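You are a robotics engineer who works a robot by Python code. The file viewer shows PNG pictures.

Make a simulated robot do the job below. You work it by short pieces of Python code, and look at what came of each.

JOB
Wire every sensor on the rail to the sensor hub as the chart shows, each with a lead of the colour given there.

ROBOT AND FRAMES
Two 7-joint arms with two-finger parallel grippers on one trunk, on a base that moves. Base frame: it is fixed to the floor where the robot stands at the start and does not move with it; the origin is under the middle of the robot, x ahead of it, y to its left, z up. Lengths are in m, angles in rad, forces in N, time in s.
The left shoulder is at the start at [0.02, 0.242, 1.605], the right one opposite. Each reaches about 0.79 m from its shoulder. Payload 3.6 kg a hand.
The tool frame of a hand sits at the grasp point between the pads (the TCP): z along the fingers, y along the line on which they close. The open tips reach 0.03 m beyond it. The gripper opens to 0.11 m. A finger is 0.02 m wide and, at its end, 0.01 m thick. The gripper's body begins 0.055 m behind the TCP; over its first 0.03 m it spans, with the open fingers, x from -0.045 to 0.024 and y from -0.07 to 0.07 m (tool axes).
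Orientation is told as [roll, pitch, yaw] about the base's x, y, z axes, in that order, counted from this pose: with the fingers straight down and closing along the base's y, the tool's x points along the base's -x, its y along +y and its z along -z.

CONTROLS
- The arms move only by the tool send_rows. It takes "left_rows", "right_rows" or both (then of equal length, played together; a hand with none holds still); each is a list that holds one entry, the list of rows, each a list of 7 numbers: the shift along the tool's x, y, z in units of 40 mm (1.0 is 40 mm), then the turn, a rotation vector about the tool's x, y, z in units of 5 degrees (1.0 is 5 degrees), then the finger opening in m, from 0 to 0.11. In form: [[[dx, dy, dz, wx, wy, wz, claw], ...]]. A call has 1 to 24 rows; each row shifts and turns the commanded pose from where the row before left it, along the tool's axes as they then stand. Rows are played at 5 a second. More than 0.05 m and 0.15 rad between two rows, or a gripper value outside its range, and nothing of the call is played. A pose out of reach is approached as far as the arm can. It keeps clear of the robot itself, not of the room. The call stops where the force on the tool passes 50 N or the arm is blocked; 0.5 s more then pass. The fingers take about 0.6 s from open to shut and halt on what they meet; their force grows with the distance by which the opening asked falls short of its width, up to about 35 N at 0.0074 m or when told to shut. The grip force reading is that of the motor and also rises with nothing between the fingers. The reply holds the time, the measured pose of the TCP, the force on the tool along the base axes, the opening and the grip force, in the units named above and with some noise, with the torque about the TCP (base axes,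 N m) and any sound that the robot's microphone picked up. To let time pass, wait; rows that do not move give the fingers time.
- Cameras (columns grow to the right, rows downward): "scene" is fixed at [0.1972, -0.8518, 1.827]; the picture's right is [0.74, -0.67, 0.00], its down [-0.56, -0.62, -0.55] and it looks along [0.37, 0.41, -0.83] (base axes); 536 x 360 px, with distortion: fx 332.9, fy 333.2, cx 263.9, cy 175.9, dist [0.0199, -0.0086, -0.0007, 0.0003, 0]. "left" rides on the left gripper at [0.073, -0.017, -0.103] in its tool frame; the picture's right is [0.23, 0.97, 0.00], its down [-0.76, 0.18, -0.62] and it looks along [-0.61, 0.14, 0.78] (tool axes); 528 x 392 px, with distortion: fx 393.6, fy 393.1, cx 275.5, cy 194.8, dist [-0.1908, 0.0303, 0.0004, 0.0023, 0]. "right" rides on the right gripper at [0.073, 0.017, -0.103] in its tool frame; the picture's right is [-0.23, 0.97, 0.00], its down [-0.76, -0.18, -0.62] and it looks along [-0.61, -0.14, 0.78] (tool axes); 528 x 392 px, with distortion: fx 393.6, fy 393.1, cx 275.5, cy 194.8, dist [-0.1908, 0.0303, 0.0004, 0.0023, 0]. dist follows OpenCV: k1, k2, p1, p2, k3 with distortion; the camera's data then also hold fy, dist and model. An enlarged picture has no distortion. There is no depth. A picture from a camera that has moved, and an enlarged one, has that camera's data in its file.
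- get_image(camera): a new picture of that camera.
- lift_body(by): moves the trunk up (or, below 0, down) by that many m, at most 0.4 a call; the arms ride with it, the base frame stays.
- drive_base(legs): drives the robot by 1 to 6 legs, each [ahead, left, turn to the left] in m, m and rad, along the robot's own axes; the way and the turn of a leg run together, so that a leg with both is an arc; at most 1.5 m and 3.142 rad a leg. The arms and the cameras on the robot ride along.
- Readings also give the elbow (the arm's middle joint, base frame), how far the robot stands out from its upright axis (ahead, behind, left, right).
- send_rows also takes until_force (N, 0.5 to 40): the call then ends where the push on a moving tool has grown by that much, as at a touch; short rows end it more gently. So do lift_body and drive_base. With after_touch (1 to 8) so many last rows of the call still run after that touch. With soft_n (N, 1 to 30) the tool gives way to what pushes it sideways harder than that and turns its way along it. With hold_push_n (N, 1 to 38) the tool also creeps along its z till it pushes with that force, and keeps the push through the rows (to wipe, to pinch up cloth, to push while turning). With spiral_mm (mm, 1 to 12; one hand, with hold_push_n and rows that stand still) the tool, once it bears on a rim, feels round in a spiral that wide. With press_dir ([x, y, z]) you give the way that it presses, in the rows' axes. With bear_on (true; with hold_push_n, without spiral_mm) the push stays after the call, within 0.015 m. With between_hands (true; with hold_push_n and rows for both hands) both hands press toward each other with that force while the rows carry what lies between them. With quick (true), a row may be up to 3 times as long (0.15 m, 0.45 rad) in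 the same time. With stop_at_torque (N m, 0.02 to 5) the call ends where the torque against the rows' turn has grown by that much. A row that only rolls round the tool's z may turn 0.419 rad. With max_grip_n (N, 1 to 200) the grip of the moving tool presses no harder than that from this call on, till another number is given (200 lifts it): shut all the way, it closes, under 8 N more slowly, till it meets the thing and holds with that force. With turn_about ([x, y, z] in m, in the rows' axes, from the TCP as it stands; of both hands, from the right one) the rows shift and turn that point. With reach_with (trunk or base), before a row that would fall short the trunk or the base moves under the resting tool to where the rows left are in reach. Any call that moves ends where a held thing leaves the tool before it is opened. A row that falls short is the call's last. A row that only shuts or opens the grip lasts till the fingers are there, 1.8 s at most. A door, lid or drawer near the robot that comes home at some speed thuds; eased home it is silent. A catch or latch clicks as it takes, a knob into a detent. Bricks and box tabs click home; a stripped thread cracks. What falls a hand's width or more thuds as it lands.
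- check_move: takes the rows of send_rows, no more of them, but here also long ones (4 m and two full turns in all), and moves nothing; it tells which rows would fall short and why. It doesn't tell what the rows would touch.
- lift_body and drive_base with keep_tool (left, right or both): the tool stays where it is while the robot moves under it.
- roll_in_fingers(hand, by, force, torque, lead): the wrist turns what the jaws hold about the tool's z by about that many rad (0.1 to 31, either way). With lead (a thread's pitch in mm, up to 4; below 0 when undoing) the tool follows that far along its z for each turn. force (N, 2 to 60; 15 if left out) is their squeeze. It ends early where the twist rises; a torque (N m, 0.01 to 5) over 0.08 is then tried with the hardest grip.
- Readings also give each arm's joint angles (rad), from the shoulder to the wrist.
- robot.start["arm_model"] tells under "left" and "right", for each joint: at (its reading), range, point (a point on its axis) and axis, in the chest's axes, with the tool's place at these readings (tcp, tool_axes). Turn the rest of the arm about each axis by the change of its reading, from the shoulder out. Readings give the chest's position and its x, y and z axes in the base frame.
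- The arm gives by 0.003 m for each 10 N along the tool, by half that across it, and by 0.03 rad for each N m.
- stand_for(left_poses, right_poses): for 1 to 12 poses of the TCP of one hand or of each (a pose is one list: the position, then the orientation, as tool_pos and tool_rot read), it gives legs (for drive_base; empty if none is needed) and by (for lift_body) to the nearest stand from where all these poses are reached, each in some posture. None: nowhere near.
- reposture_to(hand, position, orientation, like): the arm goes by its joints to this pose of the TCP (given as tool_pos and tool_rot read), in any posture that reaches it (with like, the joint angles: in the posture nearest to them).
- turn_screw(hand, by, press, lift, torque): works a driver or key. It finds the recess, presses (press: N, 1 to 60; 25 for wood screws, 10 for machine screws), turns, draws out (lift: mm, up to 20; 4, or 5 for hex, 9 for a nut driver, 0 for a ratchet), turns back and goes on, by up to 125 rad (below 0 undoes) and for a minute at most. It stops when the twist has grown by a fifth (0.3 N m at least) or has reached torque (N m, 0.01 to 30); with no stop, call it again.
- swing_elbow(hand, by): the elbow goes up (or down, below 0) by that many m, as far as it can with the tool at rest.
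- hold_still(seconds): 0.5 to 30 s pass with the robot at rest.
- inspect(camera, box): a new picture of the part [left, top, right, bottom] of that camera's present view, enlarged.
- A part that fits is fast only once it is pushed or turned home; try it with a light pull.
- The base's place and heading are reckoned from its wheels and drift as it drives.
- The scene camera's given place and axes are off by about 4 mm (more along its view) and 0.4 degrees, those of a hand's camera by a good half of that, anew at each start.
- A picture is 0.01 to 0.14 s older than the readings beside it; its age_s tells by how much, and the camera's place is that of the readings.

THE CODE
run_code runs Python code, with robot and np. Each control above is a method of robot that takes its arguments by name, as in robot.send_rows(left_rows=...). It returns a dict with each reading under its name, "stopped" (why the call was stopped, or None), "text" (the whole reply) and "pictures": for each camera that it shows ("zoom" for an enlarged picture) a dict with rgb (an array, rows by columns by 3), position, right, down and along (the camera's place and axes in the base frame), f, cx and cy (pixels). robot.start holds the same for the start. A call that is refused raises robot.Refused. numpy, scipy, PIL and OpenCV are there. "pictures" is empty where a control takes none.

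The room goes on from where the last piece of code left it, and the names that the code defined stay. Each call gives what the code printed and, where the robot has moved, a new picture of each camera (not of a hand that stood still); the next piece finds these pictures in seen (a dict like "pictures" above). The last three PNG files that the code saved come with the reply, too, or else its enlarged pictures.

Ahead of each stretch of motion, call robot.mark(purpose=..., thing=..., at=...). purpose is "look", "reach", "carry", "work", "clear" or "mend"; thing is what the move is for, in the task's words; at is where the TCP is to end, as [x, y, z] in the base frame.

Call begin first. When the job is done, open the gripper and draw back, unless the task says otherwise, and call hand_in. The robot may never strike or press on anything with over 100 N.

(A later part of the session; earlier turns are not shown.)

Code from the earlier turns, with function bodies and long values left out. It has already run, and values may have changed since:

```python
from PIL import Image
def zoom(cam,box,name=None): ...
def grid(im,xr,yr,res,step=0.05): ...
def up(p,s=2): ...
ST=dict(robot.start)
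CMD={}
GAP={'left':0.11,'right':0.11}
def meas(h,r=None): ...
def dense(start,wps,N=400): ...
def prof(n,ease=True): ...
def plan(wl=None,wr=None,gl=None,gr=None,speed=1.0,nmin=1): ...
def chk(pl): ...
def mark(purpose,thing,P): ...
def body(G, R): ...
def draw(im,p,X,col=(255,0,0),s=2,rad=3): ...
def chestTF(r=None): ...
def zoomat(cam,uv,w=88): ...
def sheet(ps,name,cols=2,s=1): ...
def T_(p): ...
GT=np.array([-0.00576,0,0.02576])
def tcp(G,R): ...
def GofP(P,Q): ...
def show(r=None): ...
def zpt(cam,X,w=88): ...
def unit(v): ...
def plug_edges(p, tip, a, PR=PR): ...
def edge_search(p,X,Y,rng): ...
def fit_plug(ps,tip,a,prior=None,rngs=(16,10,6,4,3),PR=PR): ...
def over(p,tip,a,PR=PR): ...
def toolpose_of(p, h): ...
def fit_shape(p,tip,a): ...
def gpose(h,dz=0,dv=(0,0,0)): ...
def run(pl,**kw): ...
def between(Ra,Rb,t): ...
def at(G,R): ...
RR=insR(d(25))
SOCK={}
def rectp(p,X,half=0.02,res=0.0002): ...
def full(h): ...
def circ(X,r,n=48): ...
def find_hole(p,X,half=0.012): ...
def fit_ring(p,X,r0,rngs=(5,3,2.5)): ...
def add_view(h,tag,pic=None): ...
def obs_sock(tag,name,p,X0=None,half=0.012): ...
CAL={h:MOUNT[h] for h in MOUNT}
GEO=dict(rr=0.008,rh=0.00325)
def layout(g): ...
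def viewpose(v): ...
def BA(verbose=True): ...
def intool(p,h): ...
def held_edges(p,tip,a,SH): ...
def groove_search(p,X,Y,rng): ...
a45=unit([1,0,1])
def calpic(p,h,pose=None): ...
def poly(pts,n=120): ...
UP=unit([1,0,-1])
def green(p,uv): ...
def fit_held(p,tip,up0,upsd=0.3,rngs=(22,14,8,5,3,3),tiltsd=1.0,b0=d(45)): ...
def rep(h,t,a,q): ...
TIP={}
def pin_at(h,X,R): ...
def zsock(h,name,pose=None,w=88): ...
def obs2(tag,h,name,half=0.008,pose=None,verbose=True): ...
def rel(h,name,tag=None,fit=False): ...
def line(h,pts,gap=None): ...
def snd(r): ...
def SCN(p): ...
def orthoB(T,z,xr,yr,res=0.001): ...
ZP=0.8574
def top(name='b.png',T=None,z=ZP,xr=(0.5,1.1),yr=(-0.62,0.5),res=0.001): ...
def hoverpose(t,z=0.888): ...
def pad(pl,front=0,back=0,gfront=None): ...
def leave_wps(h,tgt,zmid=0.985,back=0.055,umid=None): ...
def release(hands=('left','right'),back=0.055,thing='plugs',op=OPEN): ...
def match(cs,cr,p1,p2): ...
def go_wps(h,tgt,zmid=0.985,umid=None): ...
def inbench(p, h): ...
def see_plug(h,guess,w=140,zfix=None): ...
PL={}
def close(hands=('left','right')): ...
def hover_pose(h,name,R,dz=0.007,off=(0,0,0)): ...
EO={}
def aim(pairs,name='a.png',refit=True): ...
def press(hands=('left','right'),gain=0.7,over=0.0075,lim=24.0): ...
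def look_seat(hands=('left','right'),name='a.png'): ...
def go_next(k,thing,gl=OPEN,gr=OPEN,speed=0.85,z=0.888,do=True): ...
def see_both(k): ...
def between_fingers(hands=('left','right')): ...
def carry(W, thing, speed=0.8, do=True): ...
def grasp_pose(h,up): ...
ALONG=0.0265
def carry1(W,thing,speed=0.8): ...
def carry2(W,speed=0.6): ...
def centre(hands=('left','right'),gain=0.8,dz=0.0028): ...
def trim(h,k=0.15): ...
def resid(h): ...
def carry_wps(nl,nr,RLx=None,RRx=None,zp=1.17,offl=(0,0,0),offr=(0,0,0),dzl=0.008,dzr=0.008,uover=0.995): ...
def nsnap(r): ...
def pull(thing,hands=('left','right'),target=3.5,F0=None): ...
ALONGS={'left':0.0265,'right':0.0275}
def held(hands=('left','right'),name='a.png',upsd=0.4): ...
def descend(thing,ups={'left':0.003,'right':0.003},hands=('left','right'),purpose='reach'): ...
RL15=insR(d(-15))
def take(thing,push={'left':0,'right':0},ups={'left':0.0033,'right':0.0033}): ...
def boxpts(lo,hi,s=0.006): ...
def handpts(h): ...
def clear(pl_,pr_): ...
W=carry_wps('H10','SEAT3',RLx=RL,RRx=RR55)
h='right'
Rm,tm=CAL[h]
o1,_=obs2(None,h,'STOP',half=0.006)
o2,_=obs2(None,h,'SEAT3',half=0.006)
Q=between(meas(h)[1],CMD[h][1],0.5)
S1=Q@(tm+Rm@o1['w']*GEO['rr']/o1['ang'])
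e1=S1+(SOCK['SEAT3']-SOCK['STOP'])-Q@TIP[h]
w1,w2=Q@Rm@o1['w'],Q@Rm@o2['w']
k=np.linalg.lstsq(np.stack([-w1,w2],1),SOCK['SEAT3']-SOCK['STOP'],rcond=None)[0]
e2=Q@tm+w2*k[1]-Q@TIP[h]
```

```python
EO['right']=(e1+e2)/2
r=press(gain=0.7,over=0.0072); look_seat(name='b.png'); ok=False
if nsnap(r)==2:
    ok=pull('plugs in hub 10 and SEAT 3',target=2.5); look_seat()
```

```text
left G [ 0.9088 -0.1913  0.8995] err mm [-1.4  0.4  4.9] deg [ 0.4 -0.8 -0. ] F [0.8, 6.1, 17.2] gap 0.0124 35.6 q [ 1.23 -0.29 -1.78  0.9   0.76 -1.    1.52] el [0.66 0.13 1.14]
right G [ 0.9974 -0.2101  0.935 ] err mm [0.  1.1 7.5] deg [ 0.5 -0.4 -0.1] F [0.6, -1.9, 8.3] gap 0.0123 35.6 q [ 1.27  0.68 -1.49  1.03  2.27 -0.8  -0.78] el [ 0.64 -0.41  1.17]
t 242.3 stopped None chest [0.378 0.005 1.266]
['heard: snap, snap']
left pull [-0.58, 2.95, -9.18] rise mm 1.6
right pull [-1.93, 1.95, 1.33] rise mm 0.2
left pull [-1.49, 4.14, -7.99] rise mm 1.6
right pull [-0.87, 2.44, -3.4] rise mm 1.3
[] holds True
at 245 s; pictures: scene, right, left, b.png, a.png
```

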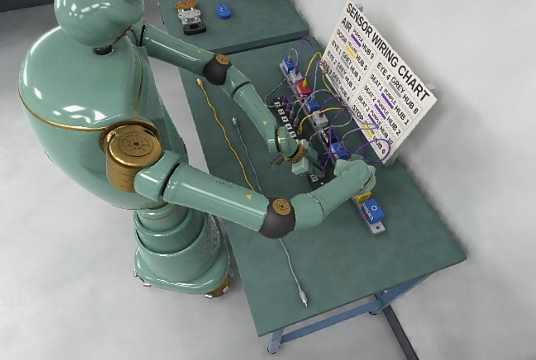

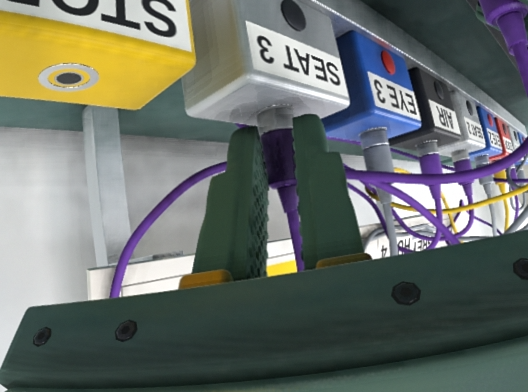

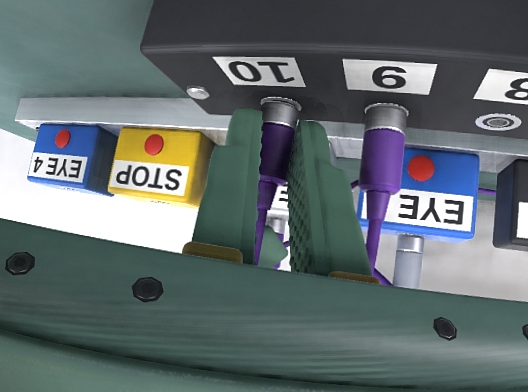

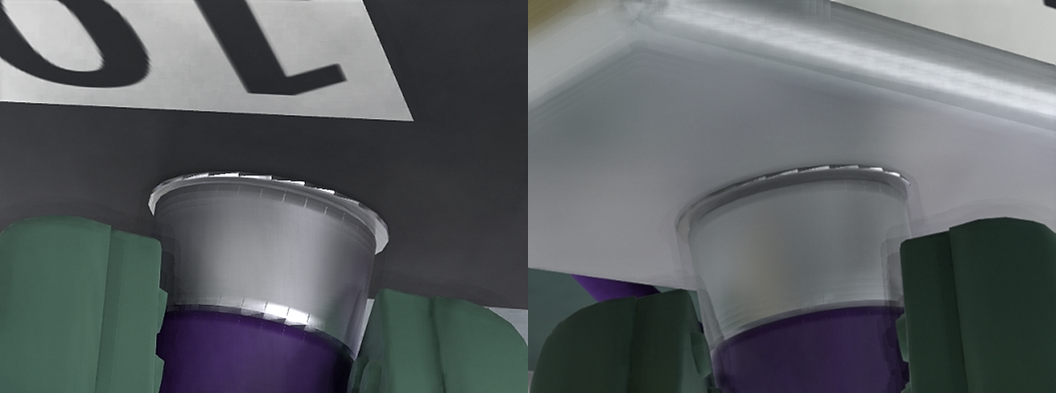

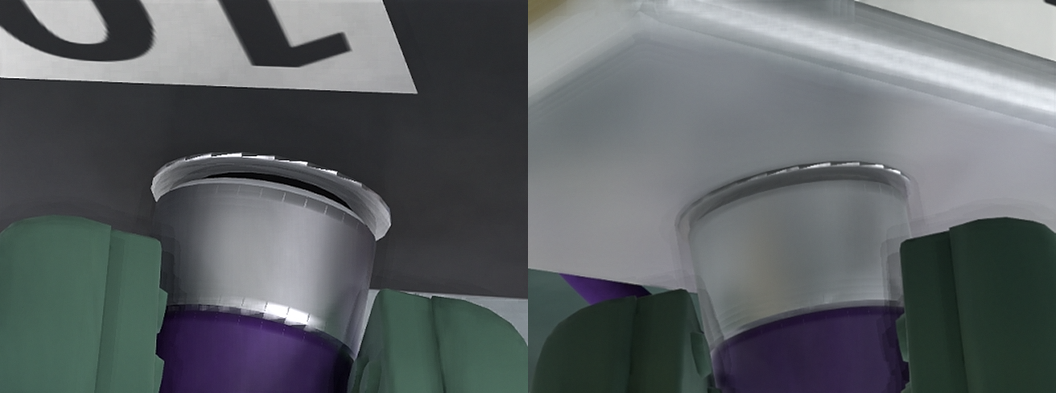

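```python
mark('work','plug in hub 10',CMD['left'][0]-[0,0,0.002])
r=run(line('left',[[0,0,-z] for z in(0.0025,0.005,0.007,0.009,0.0098,0.0098,0.0098)]),until_force=30); F=r['left_mean force']; print(F,snd(r)); look_seat(name='b.png'); z0=meas('left')[0][2]
dz=(F[2]+2.5)/2500
mark('work','light pull on plug in hub 10',CMD['left'][0]+[0,0,dz])
r=run(line('left',[[0,0,dz*f] for f in(0.55,0.9,1,1,1)])); print(r['left_mean force'],r['right_mean force'],(meas('left')[0][2]-z0)*1000,snd(r)); look_seat()
```

```text
[-1.84, 8.14, 13.64] []
[-3.23, 6.04, -0.06] [0.07, 1.82, -6.46] 0.29999999999996696 []
at 247 s; pictures: scene, b.png, a.png
```

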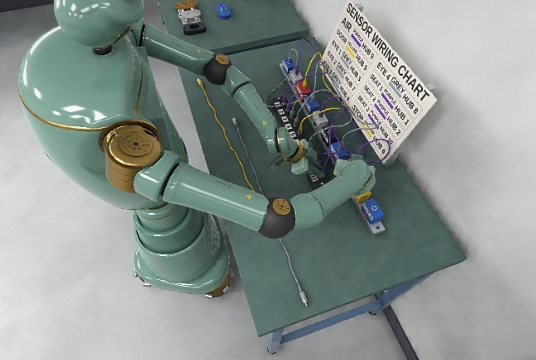

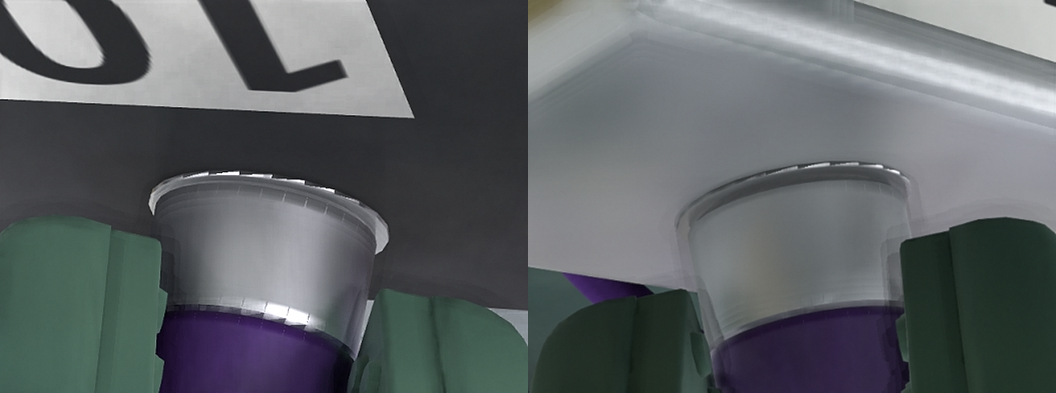

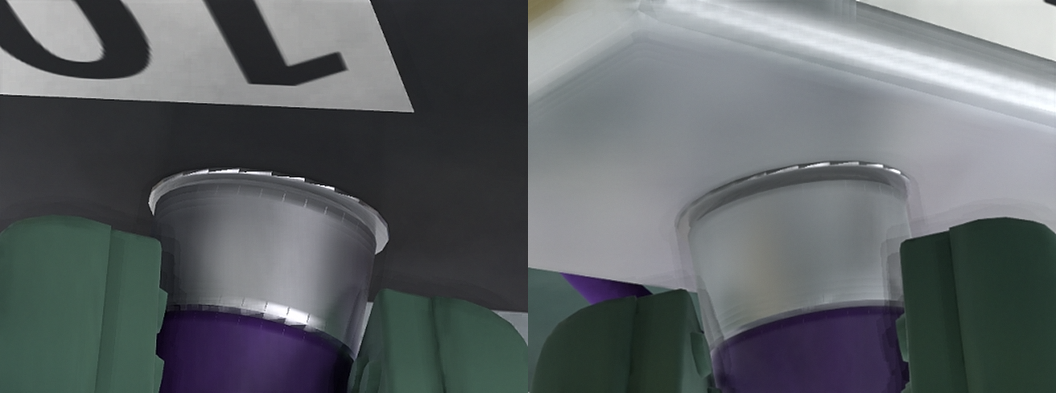

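```python
pl=line('left',[[0,0,0.0012]]*3); pl.update(line('right',[[0,0,-0.002]]*3)); r=run(pl); print(r['left_mean force'],r['right_mean force'],(meas('left')[0][2]-z0)*1000); look_seat(name='b.png')
if r['left_mean force'][2]<-0.8 and meas('left')[0][2]-z0<0.001:
    release(thing='plugs in hub 10 and SEAT 3',op=0.0215,back=0.06)
    sheet([zoom('left',[200,20,400,170]),zoom('right',[160,20,400,200])],'c.png')
```

```text
[-1.93, 3.29, -4.89] [-1.86, 3.22, -3.39] 0.39999999999995595
left G [ 0.8735 -0.1726  0.9448] err mm [ 1.9  1.3 -1.4] deg [ 0.4  0.1 -0.1] F [-0.1, 1.0, 0.1] gap 0.0214 0.0 q [ 1.3  -0.14 -1.72  1.3   0.84 -1.28  1.69] el [0.69 0.17 1.16]
right G [ 0.9733 -0.2441  0.9798] err mm [0.4 1.9 3.5] deg [ 0.  -0.1  0.1] F [0.4, -0.6, 0.0] gap 0.0217 0.1 q [ 1.35  0.86 -1.53  1.25  2.26 -0.84 -0.67] el [ 0.62 -0.46  1.2 ]
t 250.8 stopped None chest [0.381 0.003 1.267]
[]
at 251 s; pictures: scene, right, left, b.png, c.png
```

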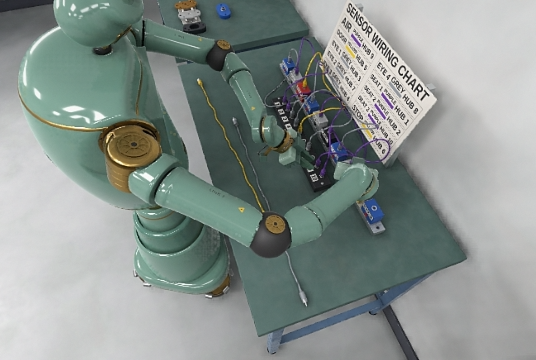

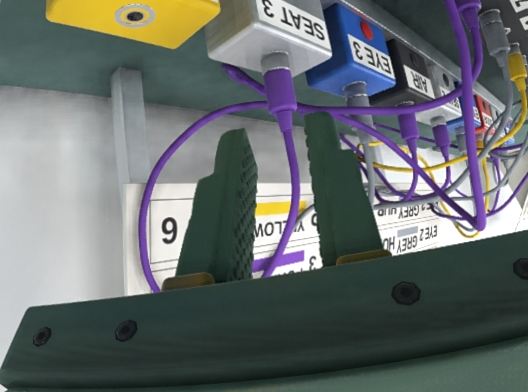

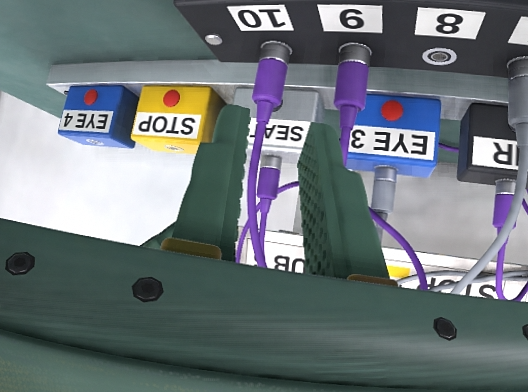

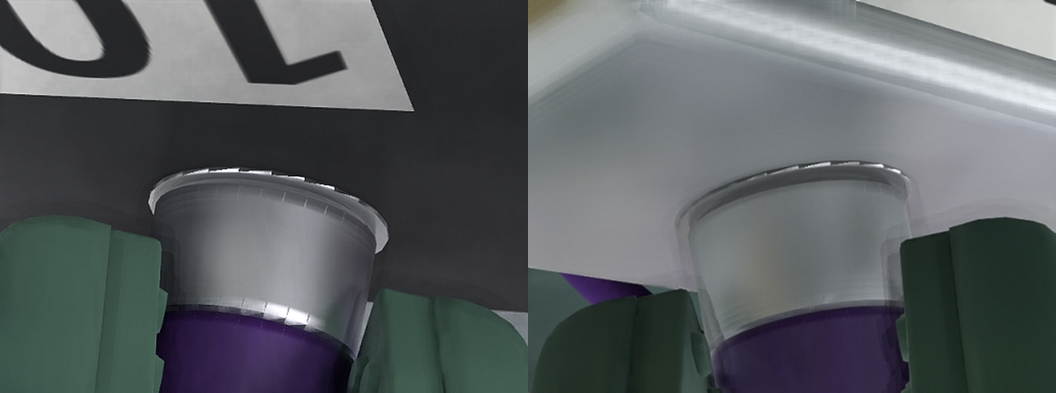

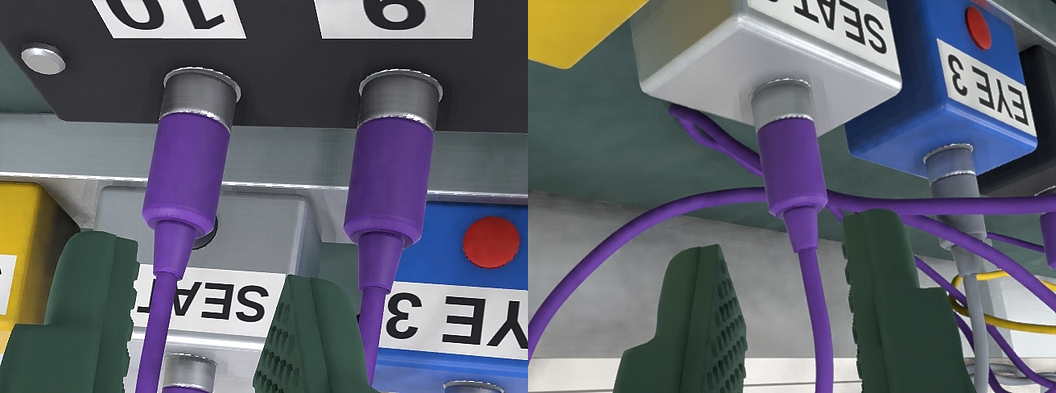

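```python
T=top('b.png',xr=(0.55,1.2),yr=(-0.65,0.55),res=0.001)
```

```text
at 251 s; pictures: b.png
```

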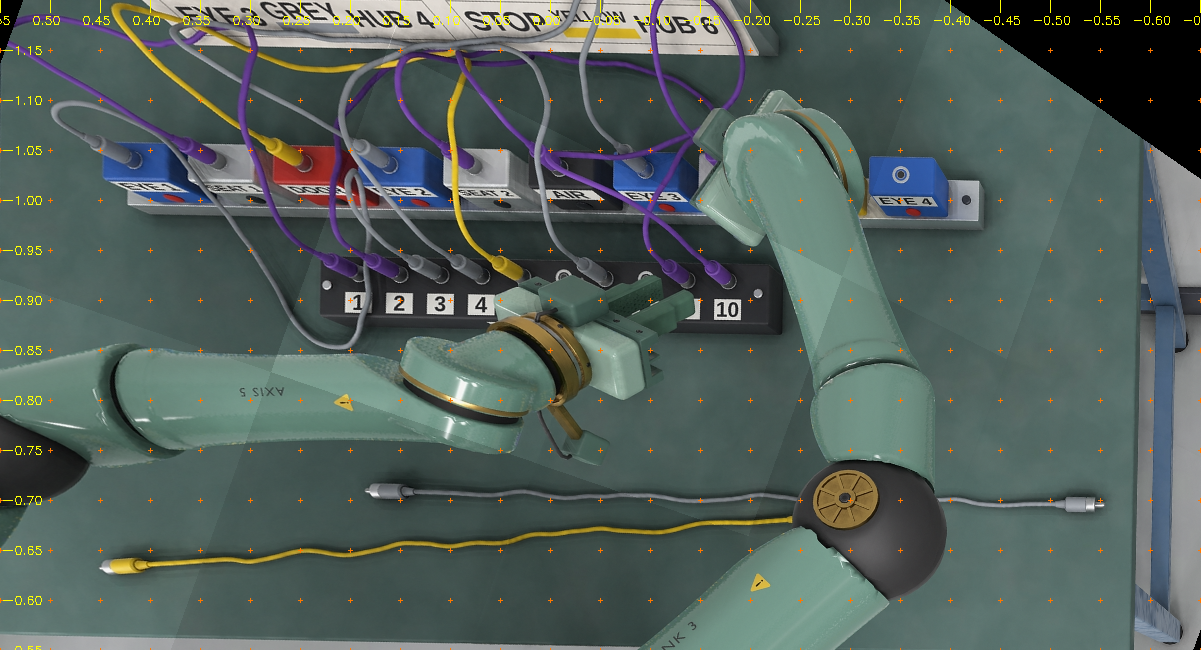

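```python
pl=go_next(7,'last grey lead',gl=0.026,gr=0.026,do=False)
for h in pl:
    print(h,[tuple(GofP(*p).round(3)) for p in pl[h][0][::2]])
print(min(clear(a,b) for a,b in zip(pl['left'][0],pl['right'][0])))
sheet([full('left')['rgb'] if isinstance(full('left'),dict) else full('left'),full('right')['rgb']],'a.png')
```

```text
n 19 every row is in reach
left [(np.float64(0.861), np.float64(-0.161), np.float64(0.955)), (np.float64(0.83), np.float64(-0.12), np.float64(0.978)), (np.float64(0.809), np.float64(-0.08), np.float64(0.983)), (np.float64(0.794), np.float64(-0.039), np.float64(0.984)), (np.float64(0.781), np.float64(0.002), np.float64(0.985)), (np.float64(0.765), np.float64(0.044), np.float64(0.985)), (np.float64(0.74), np.float64(0.096), np.float64(0.973)), (np.float64(0.716), np.float64(0.145), np.float64(0.943)), (np.float64(0.709), np.float64(0.159), np.float64(0.901)), (np.float64(0.709), np.float64(0.159), np.float64(0.888))]
right [(np.float64(0.957), np.float64(-0.255), np.float64(0.985)), (np.float64(0.903), np.float64(-0.288), np.float64(1.009)), (np.float64(0.865), np.float64(-0.323), np.float64(1.009)), (np.float64(0.839), np.float64(-0.358), np.float64(1.003)), (np.float64(0.816), np.float64(-0.394), np.float64(0.994)), (np.float64(0.79), np.float64(-0.43), np.float64(0.985)), (np.float64(0.747), np.float64(-0.475), np.float64(0.968)), (np.float64(0.706), np.float64(-0.517), np.float64(0.94)), (np.float64(0.696), np.float64(-0.528), np.float64(0.9)), (np.float64(0.696), np.float64(-0.528), np.float64(0.888))]
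0.09299207960139004
at 251 s; pictures: scene, a.png
```

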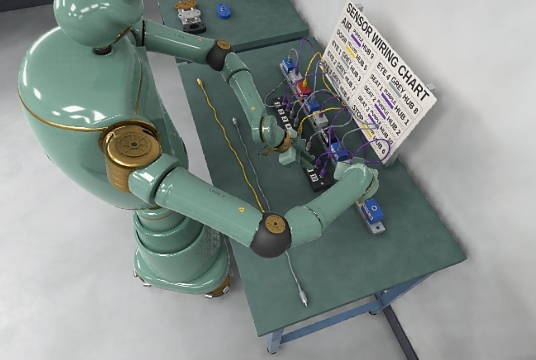

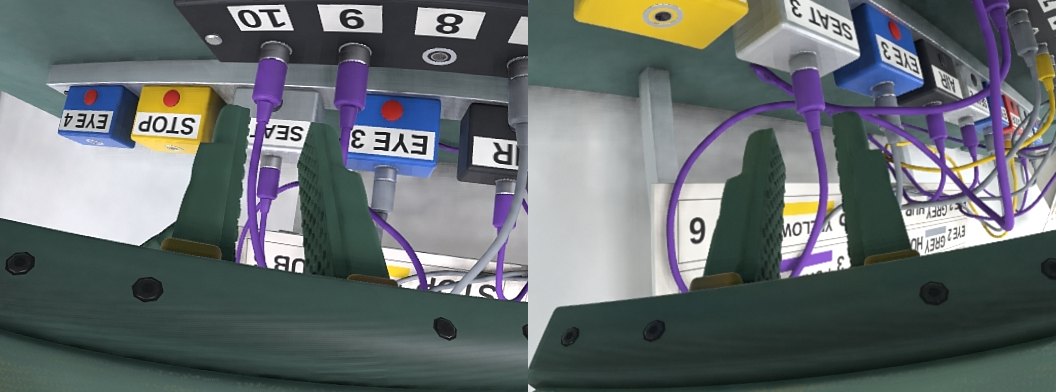

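```python
pl=go_next(7,'last grey lead',gl=0.026,gr=0.026)
```

```text
n 19 every row is in reach
left G [0.7098 0.16   0.8856] err mm [ 0.9  1.4 -2.5] deg [0.2 0.2 0.2] F [0.1, -0.4, -0.2] gap 0.0257 0.0 q [ 1.53  0.09 -2.18  1.68  2.2  -2.2   0.87] el [0.71 0.25 1.21]
right G [ 0.6961 -0.5267  0.89  ] err mm [0.2 0.7 2. ] deg [0.3 0.2 0.1] F [0.2, 0.4, 0.4] gap 0.0256 0.0 q [ 1.54  1.21 -2.19  1.91  1.33 -1.87  0.03] el [ 0.53 -0.52  1.23]
t 255.0 stopped None chest [0.381 0.004 1.265]
[]
left tip [0.7081 0.1824 0.8595] yaw 88.8 [0.98]
right tip [ 0.6941 -0.5537  0.8557] yaw -91.0 [0.87]
at 255 s; pictures: scene, right, left, a.png
```

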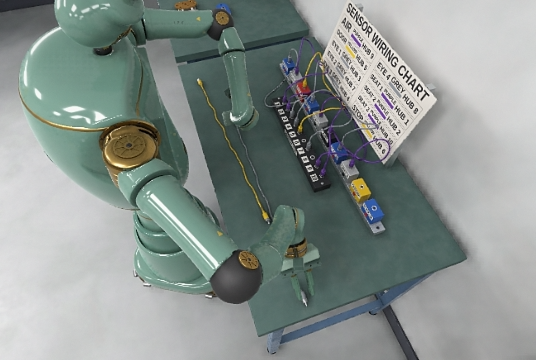

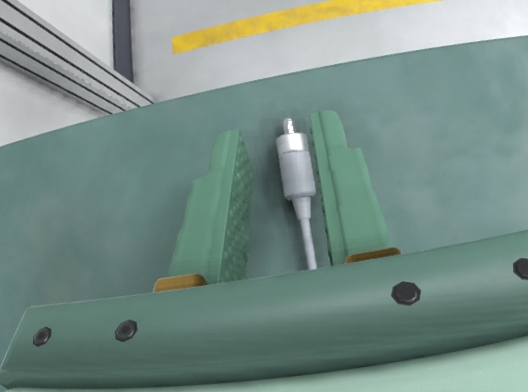

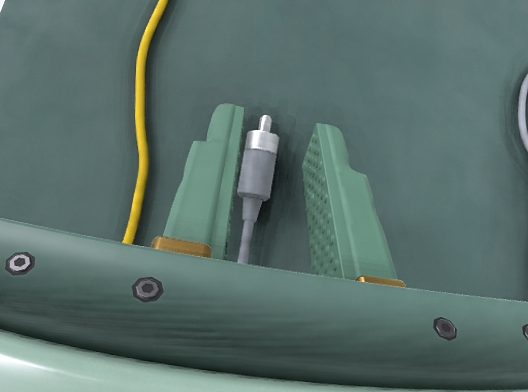

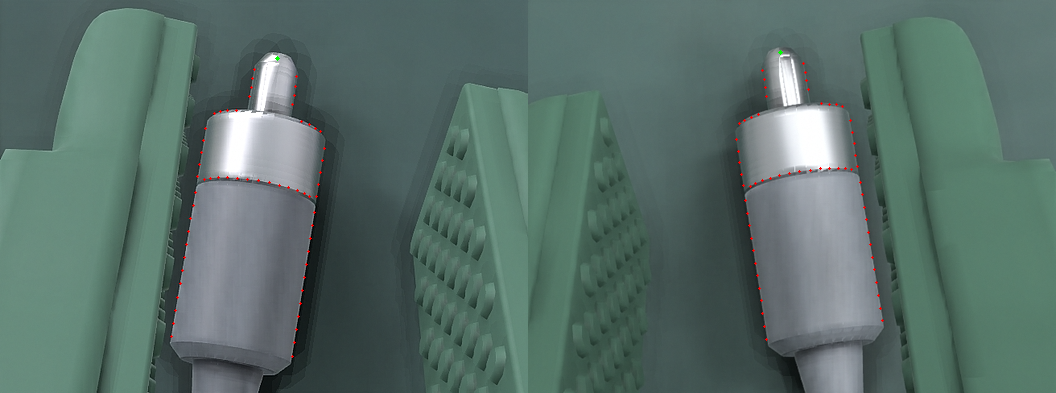

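```python
ok=take('last grey lead'); print(ok)
```

```text
left G [0.7088 0.1561 0.8566] err mm [ 0.6 -0.5  0.7] deg [ 0.5 -0.  -0.1] F [1.5, 0.0, 8.6] gap 0.0252 0.1 q [ 1.43  0.07 -2.18  1.58  2.13 -2.2   0.85] el [0.7  0.24 1.18]
right G [ 0.6944 -0.5242  0.855 ] err mm [-0.5  1.9  1.9] deg [-0.4  0.  -0.2] F [-0.3, -0.7, 10.6] gap 0.0256 0.5 q [ 1.44  1.13 -2.2   1.81  1.29 -1.79  0.07] el [ 0.55 -0.51  1.22]
t 257.2 stopped None chest [0.379 0.003 1.269]
{'left': [0.58, -0.45, 9.29], 'right': [-0.4, -1.16, 10.95]}
left tip [15.05 -0.18 44.16] beta 44.93 -0.23 q [0.97] along 27.73 up 1.7
right tip [14.93  0.66 44.87] beta 44.94 0.01 q [0.94] along 28.14 up 1.12
[(0.0124, 35.4), (0.0124, 34.9)]
left tip [15.35  0.01 43.88] beta 45.65 -0.13 q 0.94 along 27.74 up 2.12
right tip [15.39 -0.15 44.54] beta 45.22 -0.02 q 0.88 along 28.24 up 1.68
True
at 258 s; pictures: scene, right, left, a.png, b.png
```

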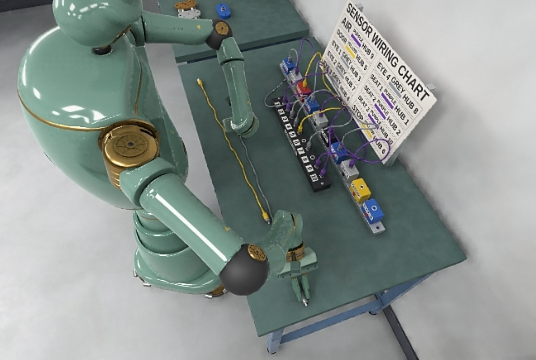

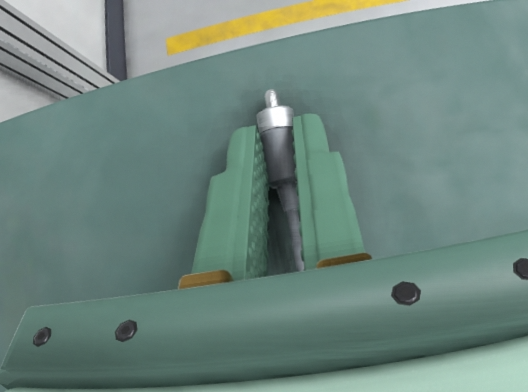

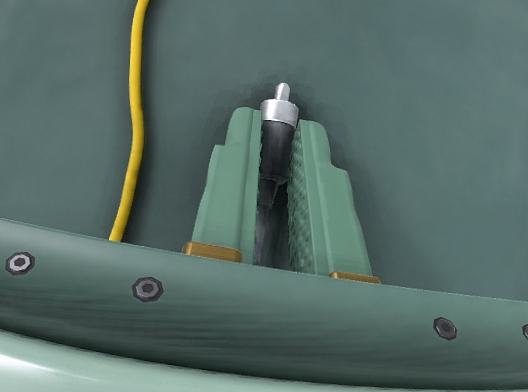

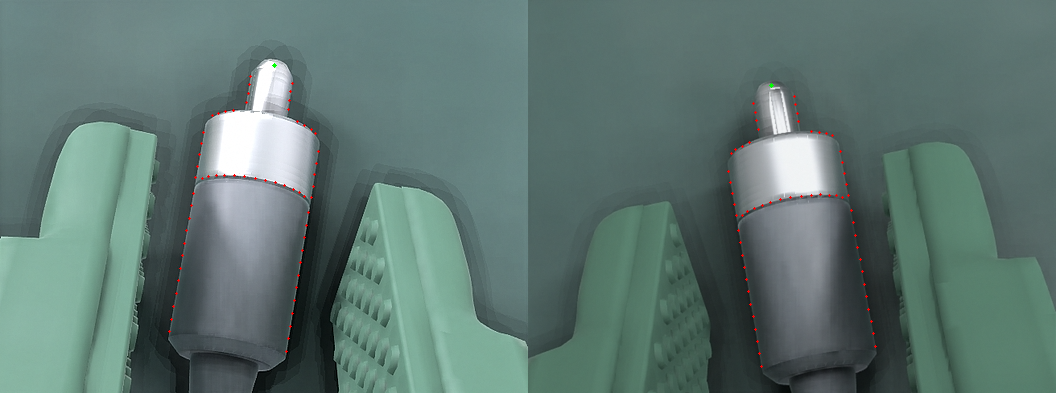

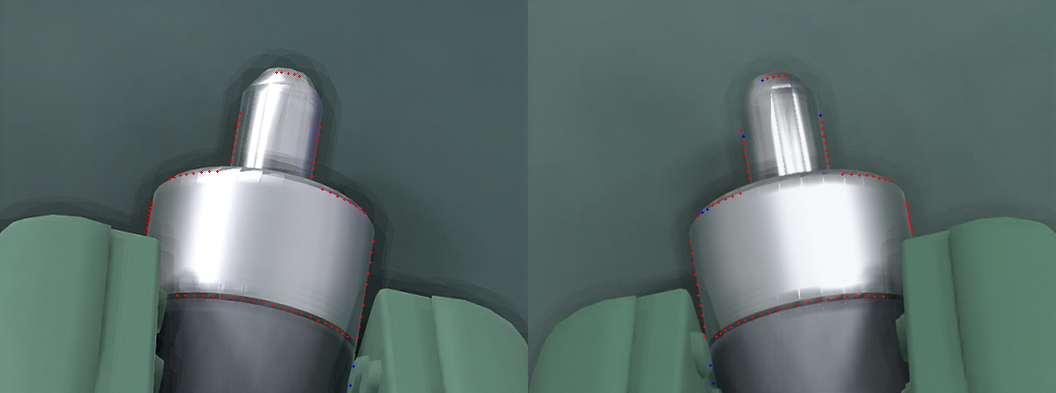

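```python
W=carry_wps('H8','EYE4',RLx=RL15,RRx=RR)
for h,Rx in(('left',RL15),('right',RR)):
    g=GofP(*W[h][1]); print(h,g.round(3))
    W[h][1]=at((0.75,g[1],1.07),between(CMD[h][1],Rx,0.52))
W['left'][-3]=at((0.95,SOCK['H8'][1],1.025),RL15)
for h in W: print(h,[tuple(float(x) for x in GofP(*p).round(3)) for p in W[h]])
pall=plan(W['left'],W['right'],speed=2.0); print(len(pall['left'][0]))
print('clear',[round(clear(a,b),3) for a,b in zip(W['left'],W['right'])])
ok=carry1(W,'last grey lead',0.85)
```

```text
left [0.757 0.032 1.06 ]
right [ 0.749 -0.463  1.06 ]
left [(0.708, 0.148, 0.906), (0.75, 0.032, 1.07), (0.865, -0.085, 1.16), (0.94, -0.095, 1.17), (0.995, -0.1, 1.135), (0.95, -0.11, 1.025), (0.913, -0.111, 0.942), (0.913, -0.111, 0.917)]
right [(0.695, -0.518, 0.903), (0.75, -0.463, 1.07), (0.865, -0.397, 1.16), (0.94, -0.387, 1.17), (0.995, -0.382, 1.135), (0.994, -0.375, 1.03), (0.996, -0.371, 0.978), (0.996, -0.371, 0.953)]
13
clear [np.float64(0.239), np.float64(0.345), np.float64(0.206), np.float64(0.191), np.float64(0.181), np.float64(0.168), np.float64(0.178), np.float64(0.178)]
n 18 every row is in reach
STOP stopped in row 8 (right hand): the held thing left the tool; the commanded pose is now the measured one
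left G [0.7206 0.0955 0.9963] err mm [-0.1 -2.7 -1.6] deg [ 0.3 -0.2  0. ] F [1.0, -1.1, -0.9] gap 0.0124 34.2 q [ 1.8   0.18 -1.96  1.92  2.26 -2.03  1.15] el [0.71 0.27 1.3 ]
right G [ 0.7115 -0.4903  0.9928] err mm [ 0.2  2.  -0.5] deg [ 0.9 -0.2  0.1] F [0.1, 0.7, -1.3] gap 0.0002 27.3 q [ 1.76  1.47 -1.93  2.1   1.68 -1.91  0.02] el [ 0.46 -0.55  1.26]
t 260.1 stopped stopped in row 8 (right hand): the held thing left the tool; the commanded pose is now the measured one chest [0.382 0.003 1.266]
[]
at 260 s; pictures: scene, right, left
```

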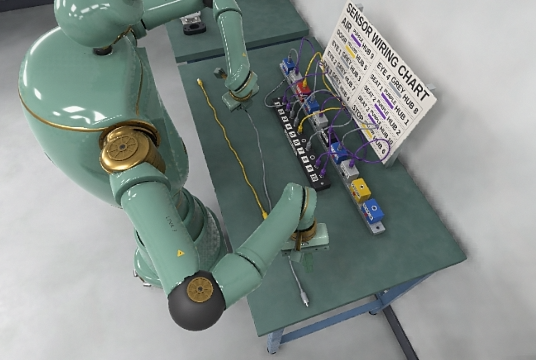

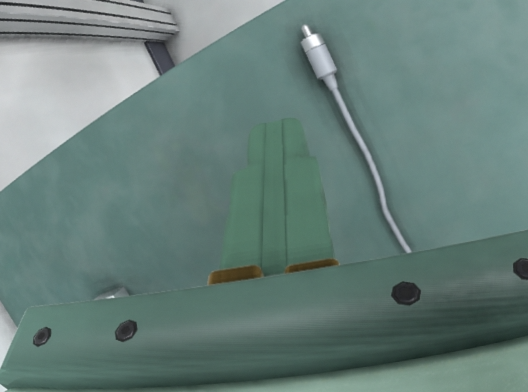

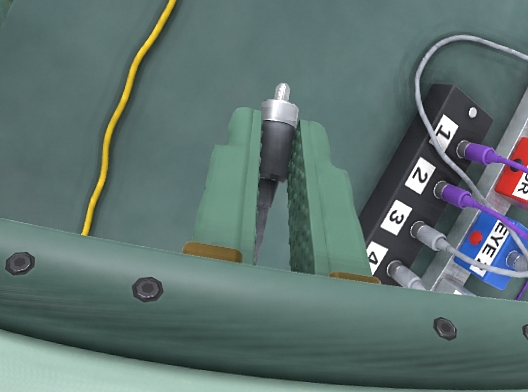

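```python
f=inbench(full('right'),'right')
xr=(0.62,0.80); yr=(-0.62,-0.42)
Image.fromarray(grid(orthoB([f],ZP,xr,yr,0.0003),xr,yr,0.0003)).save('b.png')
T=top('a.png',xr=(0.55,0.95),yr=(-0.65,0.2),res=0.001)
print(GT,ALONG,UP,a45)
```

```text
[-0.0058  0.      0.0258] 0.0265 [ 0.7071  0.     -0.7071] [0.7071 0.     0.7071]
at 261 s; pictures: b.png, a.png
```

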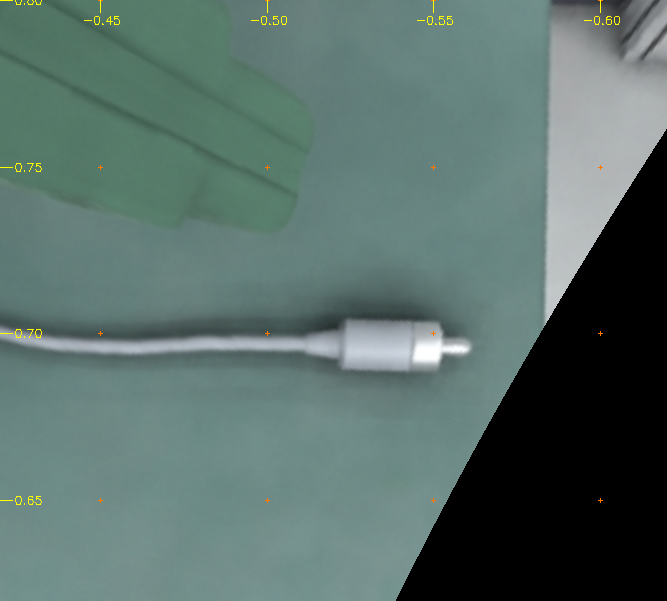

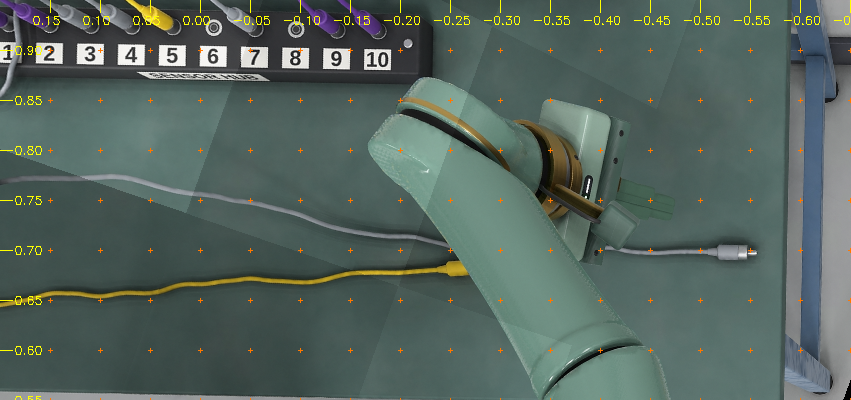

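```python
print(ALONGS); held(('left',),name='b.png',upsd=0.8)
print(GAP, GofP(*CMD['right']), GofP(*CMD['left']))
t,a,im=see_plug('right',(0.696,-0.560,-90),w=100); Image.fromarray(im).save('a.png')
```

```text
{'left': 0.0265, 'right': 0.0275}
left tip [15.34  0.06 43.8 ] beta 45.62 -0.03 q 0.88 along 27.68 up 2.17
{'left': 0.0, 'right': 0.0} [ 0.7111 -0.4926  0.9934] [0.7207 0.0981 0.9979]
right tip [ 0.6954 -0.56    0.8587] yaw -91.7 [0.97]
at 261 s; pictures: b.png, a.png
```

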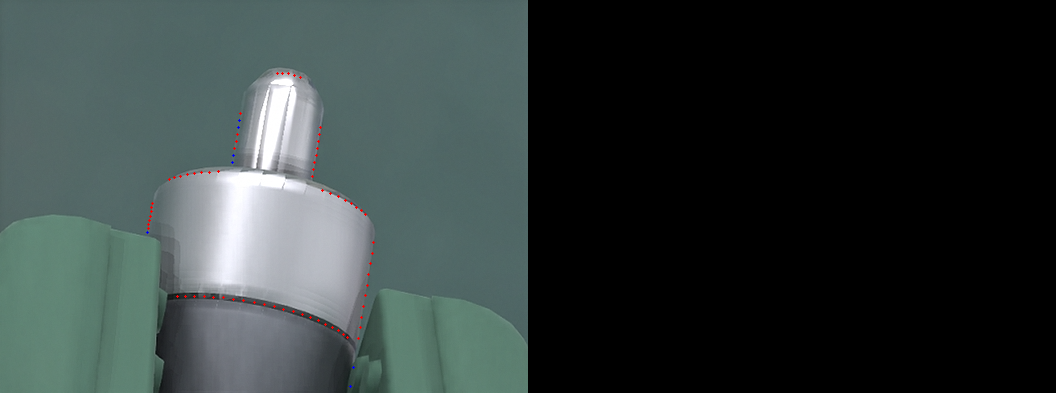

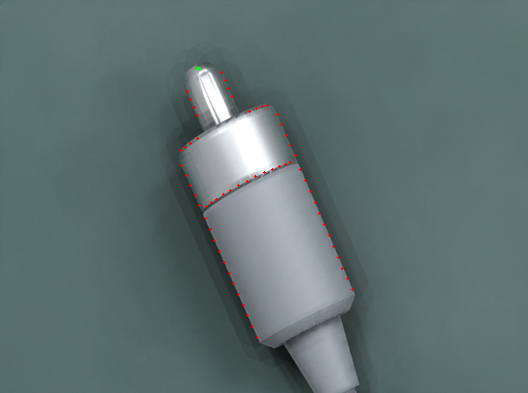

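```python
g7=(0.6954,-0.560,-91.3); tgt=hoverpose(g7,0.885); G2=GofP(*tgt)
pl=pad(plan(None,[at(G2+[0.002,0.004,0.035],between(CMD['right'][1],tgt[1],0.9)),tgt],None,0.026,speed=0.8),back=1); r=chk(pl)
assert 'every row' in r['text']
mark('mend','slipped plug of the grey lead',tgt[0]); r=run(pl); show(); print(snd(r))
trim('right',0.4); t,a,im=see_plug('right',g7); PL['right']=(t,a); Image.fromarray(im).save('a.png')
```

```text
n 7 every row is in reach
left G [0.7186 0.096  0.9975] err mm [-2.2 -2.2 -0.4] deg [ 0.3 -0.3 -0.1] F [-0.9, -1.0, -0.6] gap 0.0124 34.9 q [ 1.79  0.18 -1.96  1.92  2.25 -2.03  1.15] el [0.71 0.27 1.3 ]
right G [ 0.693  -0.5293  0.8826] err mm [-3.1  4.1 -2.4] deg [ 0.2 -0.2  0.1] F [0.1, -1.2, -0.1] gap 0.0263 0.0 q [ 1.46  1.21 -2.12  1.88  1.32 -1.87  0.04] el [ 0.53 -0.52  1.23]
t 262.2 stopped None chest [0.38  0.002 1.268]
[]
right tip [ 0.6976 -0.5598  0.859 ] yaw -91.6 [0.94]
at 262 s; pictures: scene, right, a.png
```

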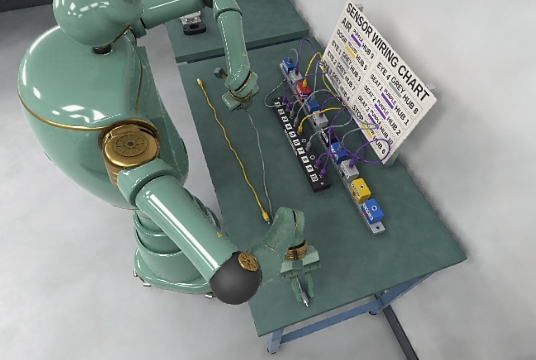

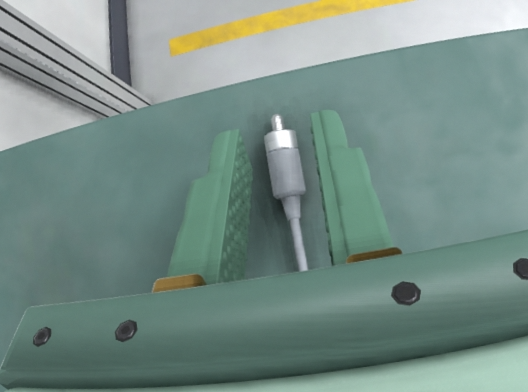

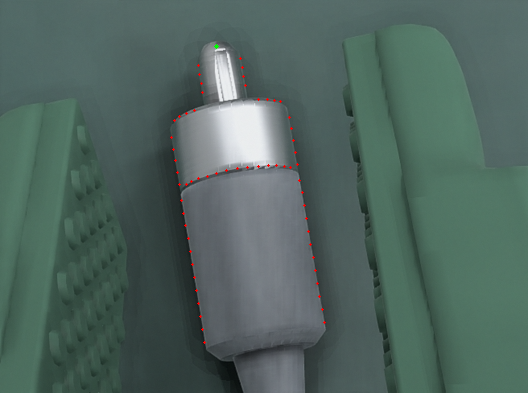

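```python
h='right'; ALONGS['right']=0.0265
e=(resid(h)+resid(h))/2; print(e.round(4)); PL[h]=(PL[h][0]+e*[0.5,0.6,0.3],PL[h][1]); P,Q=grasp_pose(h,0.0036); print(GofP(P,Q))
mark('mend','slipped plug of the grey lead',P)
r=run(pad(plan(None,[(P+[0,0,0.012],Q),(P+[0,0,0.005],Q),(P,Q)],nmin=7),back=2),until_force=15.0); show(); print(r.get('right_mean force')); between_fingers(('right',))
```

```text
[-0.0019  0.0038 -0.0013]
[ 0.6974 -0.531   0.855 ]
left G [0.7184 0.0963 0.9974] err mm [-2.4 -1.9 -0.5] deg [ 0.3 -0.3 -0. ] F [0.2, 0.2, 0.3] gap 0.0124 35.0 q [ 1.79  0.18 -1.96  1.92  2.25 -2.03  1.15] el [0.71 0.27 1.3 ]
right G [ 0.6989 -0.5292  0.8556] err mm [1.5 1.8 0.6] deg [ 0.2 -0.1 -0.2] F [-1.7, 0.9, 5.5] gap 0.0265 0.2 q [ 1.39  1.14 -2.12  1.78  1.29 -1.79  0.04] el [ 0.54 -0.51  1.21]
t 264.2 stopped None chest [0.38  0.003 1.269]
[-0.27, 0.39, 4.02]
right tip [15.23  2.49 44.22] beta 44.95 -0.26 q [0.97] along 27.9 up 1.79
at 264 s; pictures: scene, right, a.png
```

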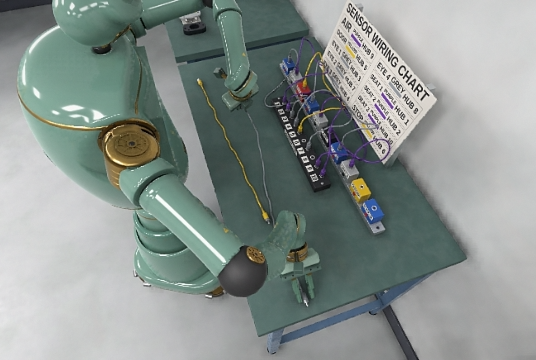

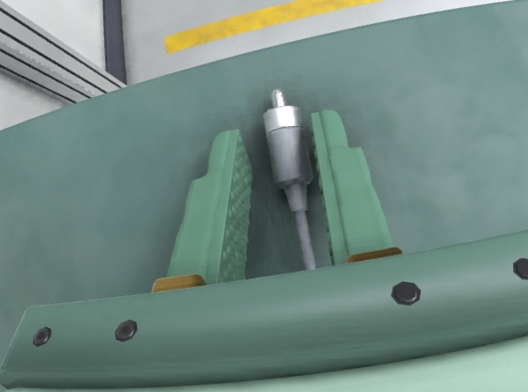

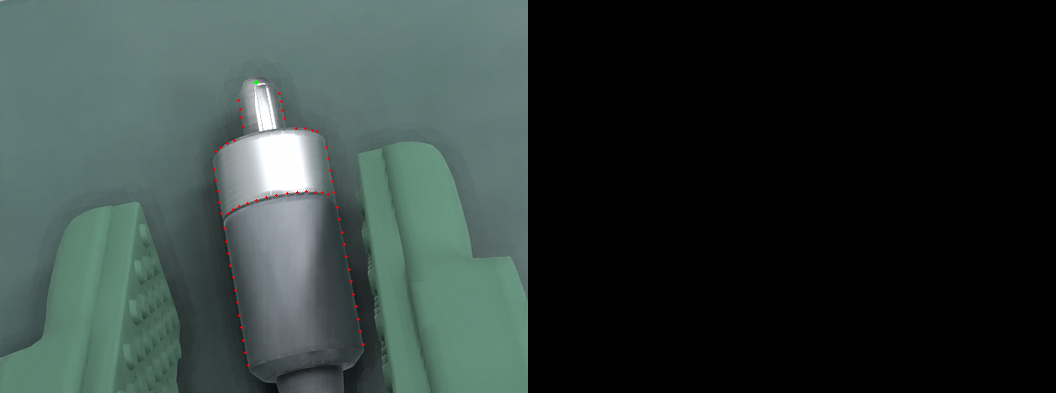

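```python
Q=CMD['right'][1]; s=Q[:,1]*0.0018+Q@a45*0.001+np.array([0,0,-0.0006]); print(s)
r=run(line('right',[s*0.7,s,s,s],0.0)); show(); print(r.get('right_mean force')); held(('right',),name='b.png',upsd=0.6)
```

```text
[-0.0018 -0.0009 -0.0006]
left G [0.72   0.0961 0.996 ] err mm [-0.8 -2.1 -1.9] deg [ 0.3 -0.3 -0. ] F [0.0, -0.2, -0.2] gap 0.0124 35.4 q [ 1.79  0.18 -1.96  1.92  2.25 -2.03  1.15] el [0.71 0.28 1.3 ]
right G [ 0.6988 -0.5272  0.8558] err mm [3.1 4.7 1.4] deg [ 0.2 -0.3 -0.1] F [-0.2, 0.3, 7.2] gap 0.0126 35.3 q [ 1.39  1.14 -2.12  1.79  1.28 -1.79  0.04] el [ 0.54 -0.51  1.22]
t 265.1 stopped None chest [0.38  0.003 1.269]
[0.21, 0.2, 7.58]
right tip [15.47 -0.09 44.03] beta 45.58 0.07 q 0.83 along 27.93 up 2.09
at 265 s; pictures: scene, right, b.png
```

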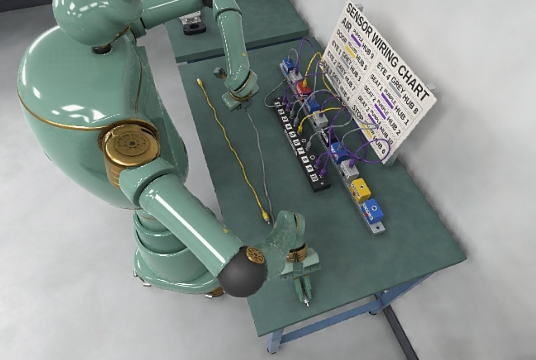

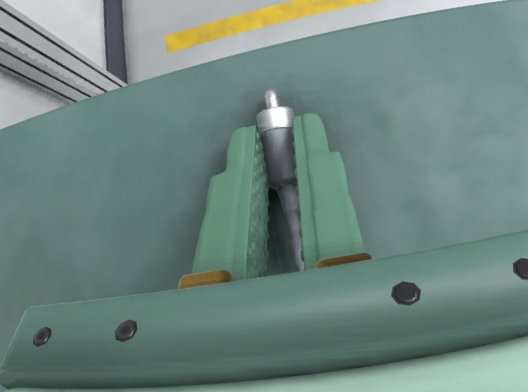

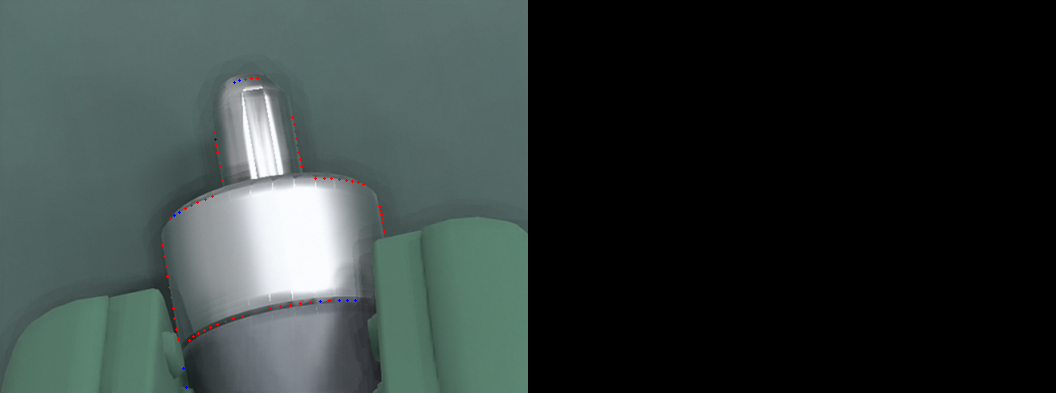

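```python
mark('mend','slipped plug of the grey lead',CMD['right'][0]+[0,0.008,0.05])
r=run(line('right',[[0,0.008*f*f,0.05*f] for f in(0.05,0.14,0.3,0.55,0.8,1.0)],0.0)); show(); print(snd(r))
if ST['right_finger_gap']>0.011: held(('right',),name='b.png',upsd=0.6)
```

```text
left G [0.7205 0.0954 0.9966] err mm [-0.3 -2.8 -1.3] deg [ 0.3 -0.3 -0. ] F [-0.2, -0.5, 0.3] gap 0.0124 35.2 q [ 1.8   0.18 -1.96  1.92  2.25 -2.03  1.15] el [0.71 0.28 1.3 ]
right G [ 0.6972 -0.5221  0.9052] err mm [1.6 1.7 0.9] deg [ 0.6 -0.2 -0.1] F [0.0, -0.7, 0.8] gap 0.0126 35.0 q [ 1.54  1.23 -2.14  1.94  1.4  -1.94  0.06] el [ 0.52 -0.52  1.24]
t 266.7 stopped None chest [0.38  0.003 1.268]
[]
right tip [15.45 -0.12 44.05] beta 45.57 -0.1 q 0.8 along 27.93 up 2.06
at 267 s; pictures: scene, right, b.png
```

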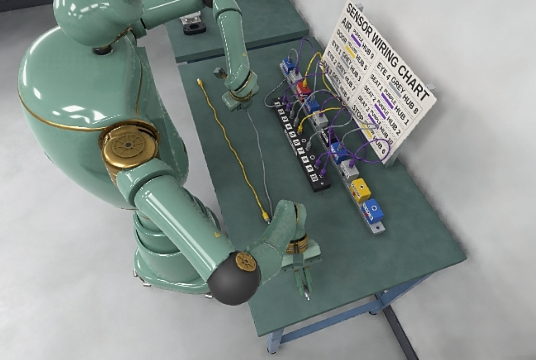

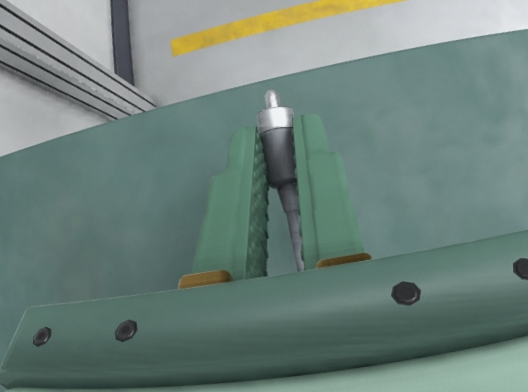

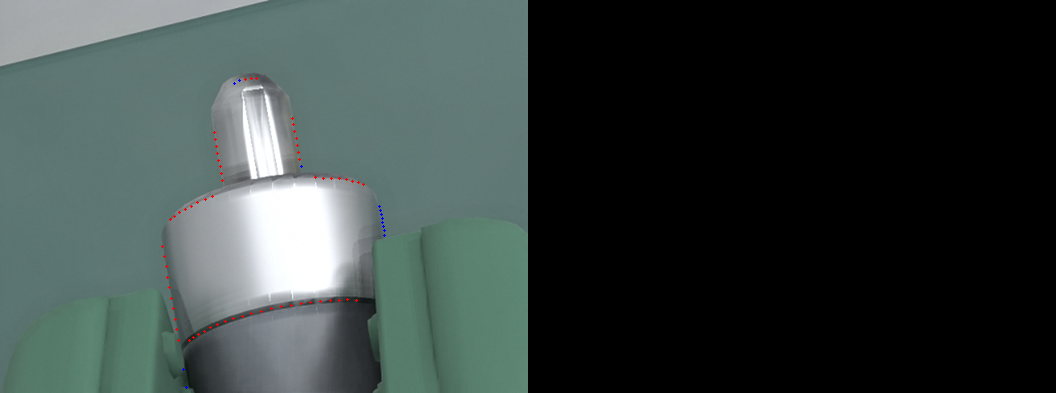

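```python
Wold=W; W=carry_wps('H8','EYE4',RLx=RL15,RRx=RR)
for h in W: W[h][1]=Wold[h][1]
W['left'][-3]=at((0.95,SOCK['H8'][1],1.025),RL15)
p1=plan(W['left'][1:3],W['right'][1:3],speed=0.8); r=chk(p1); assert 'every row' in r['text']
mark('carry','last grey lead',W['left'][-1][0]); r=run(p1); show(); print(snd(r))
```

```text
n 17 every row is in reach
left G [ 0.8643 -0.0883  1.1589] err mm [-0.7 -2.9 -1.2] deg [-0.  -0.1 -0.2] F [-0.1, 0.5, -0.7] gap 0.0124 35.2 q [ 1.89  0.08 -1.66  1.7   1.57 -1.61  1.85] el [0.7  0.24 1.34]
right G [ 0.8663 -0.3982  1.1622] err mm [ 1.2 -1.3  2. ] deg [ 0.7 -0.3 -0.2] F [0.2, 0.5, 0.0] gap 0.0126 35.2 q [ 1.86  1.44 -1.62  1.85  1.99 -1.21  0.22] el [ 0.46 -0.54  1.28]
t 270.7 stopped None chest [0.378 0.002 1.271]
[]
at 271 s; pictures: scene, right, left
```

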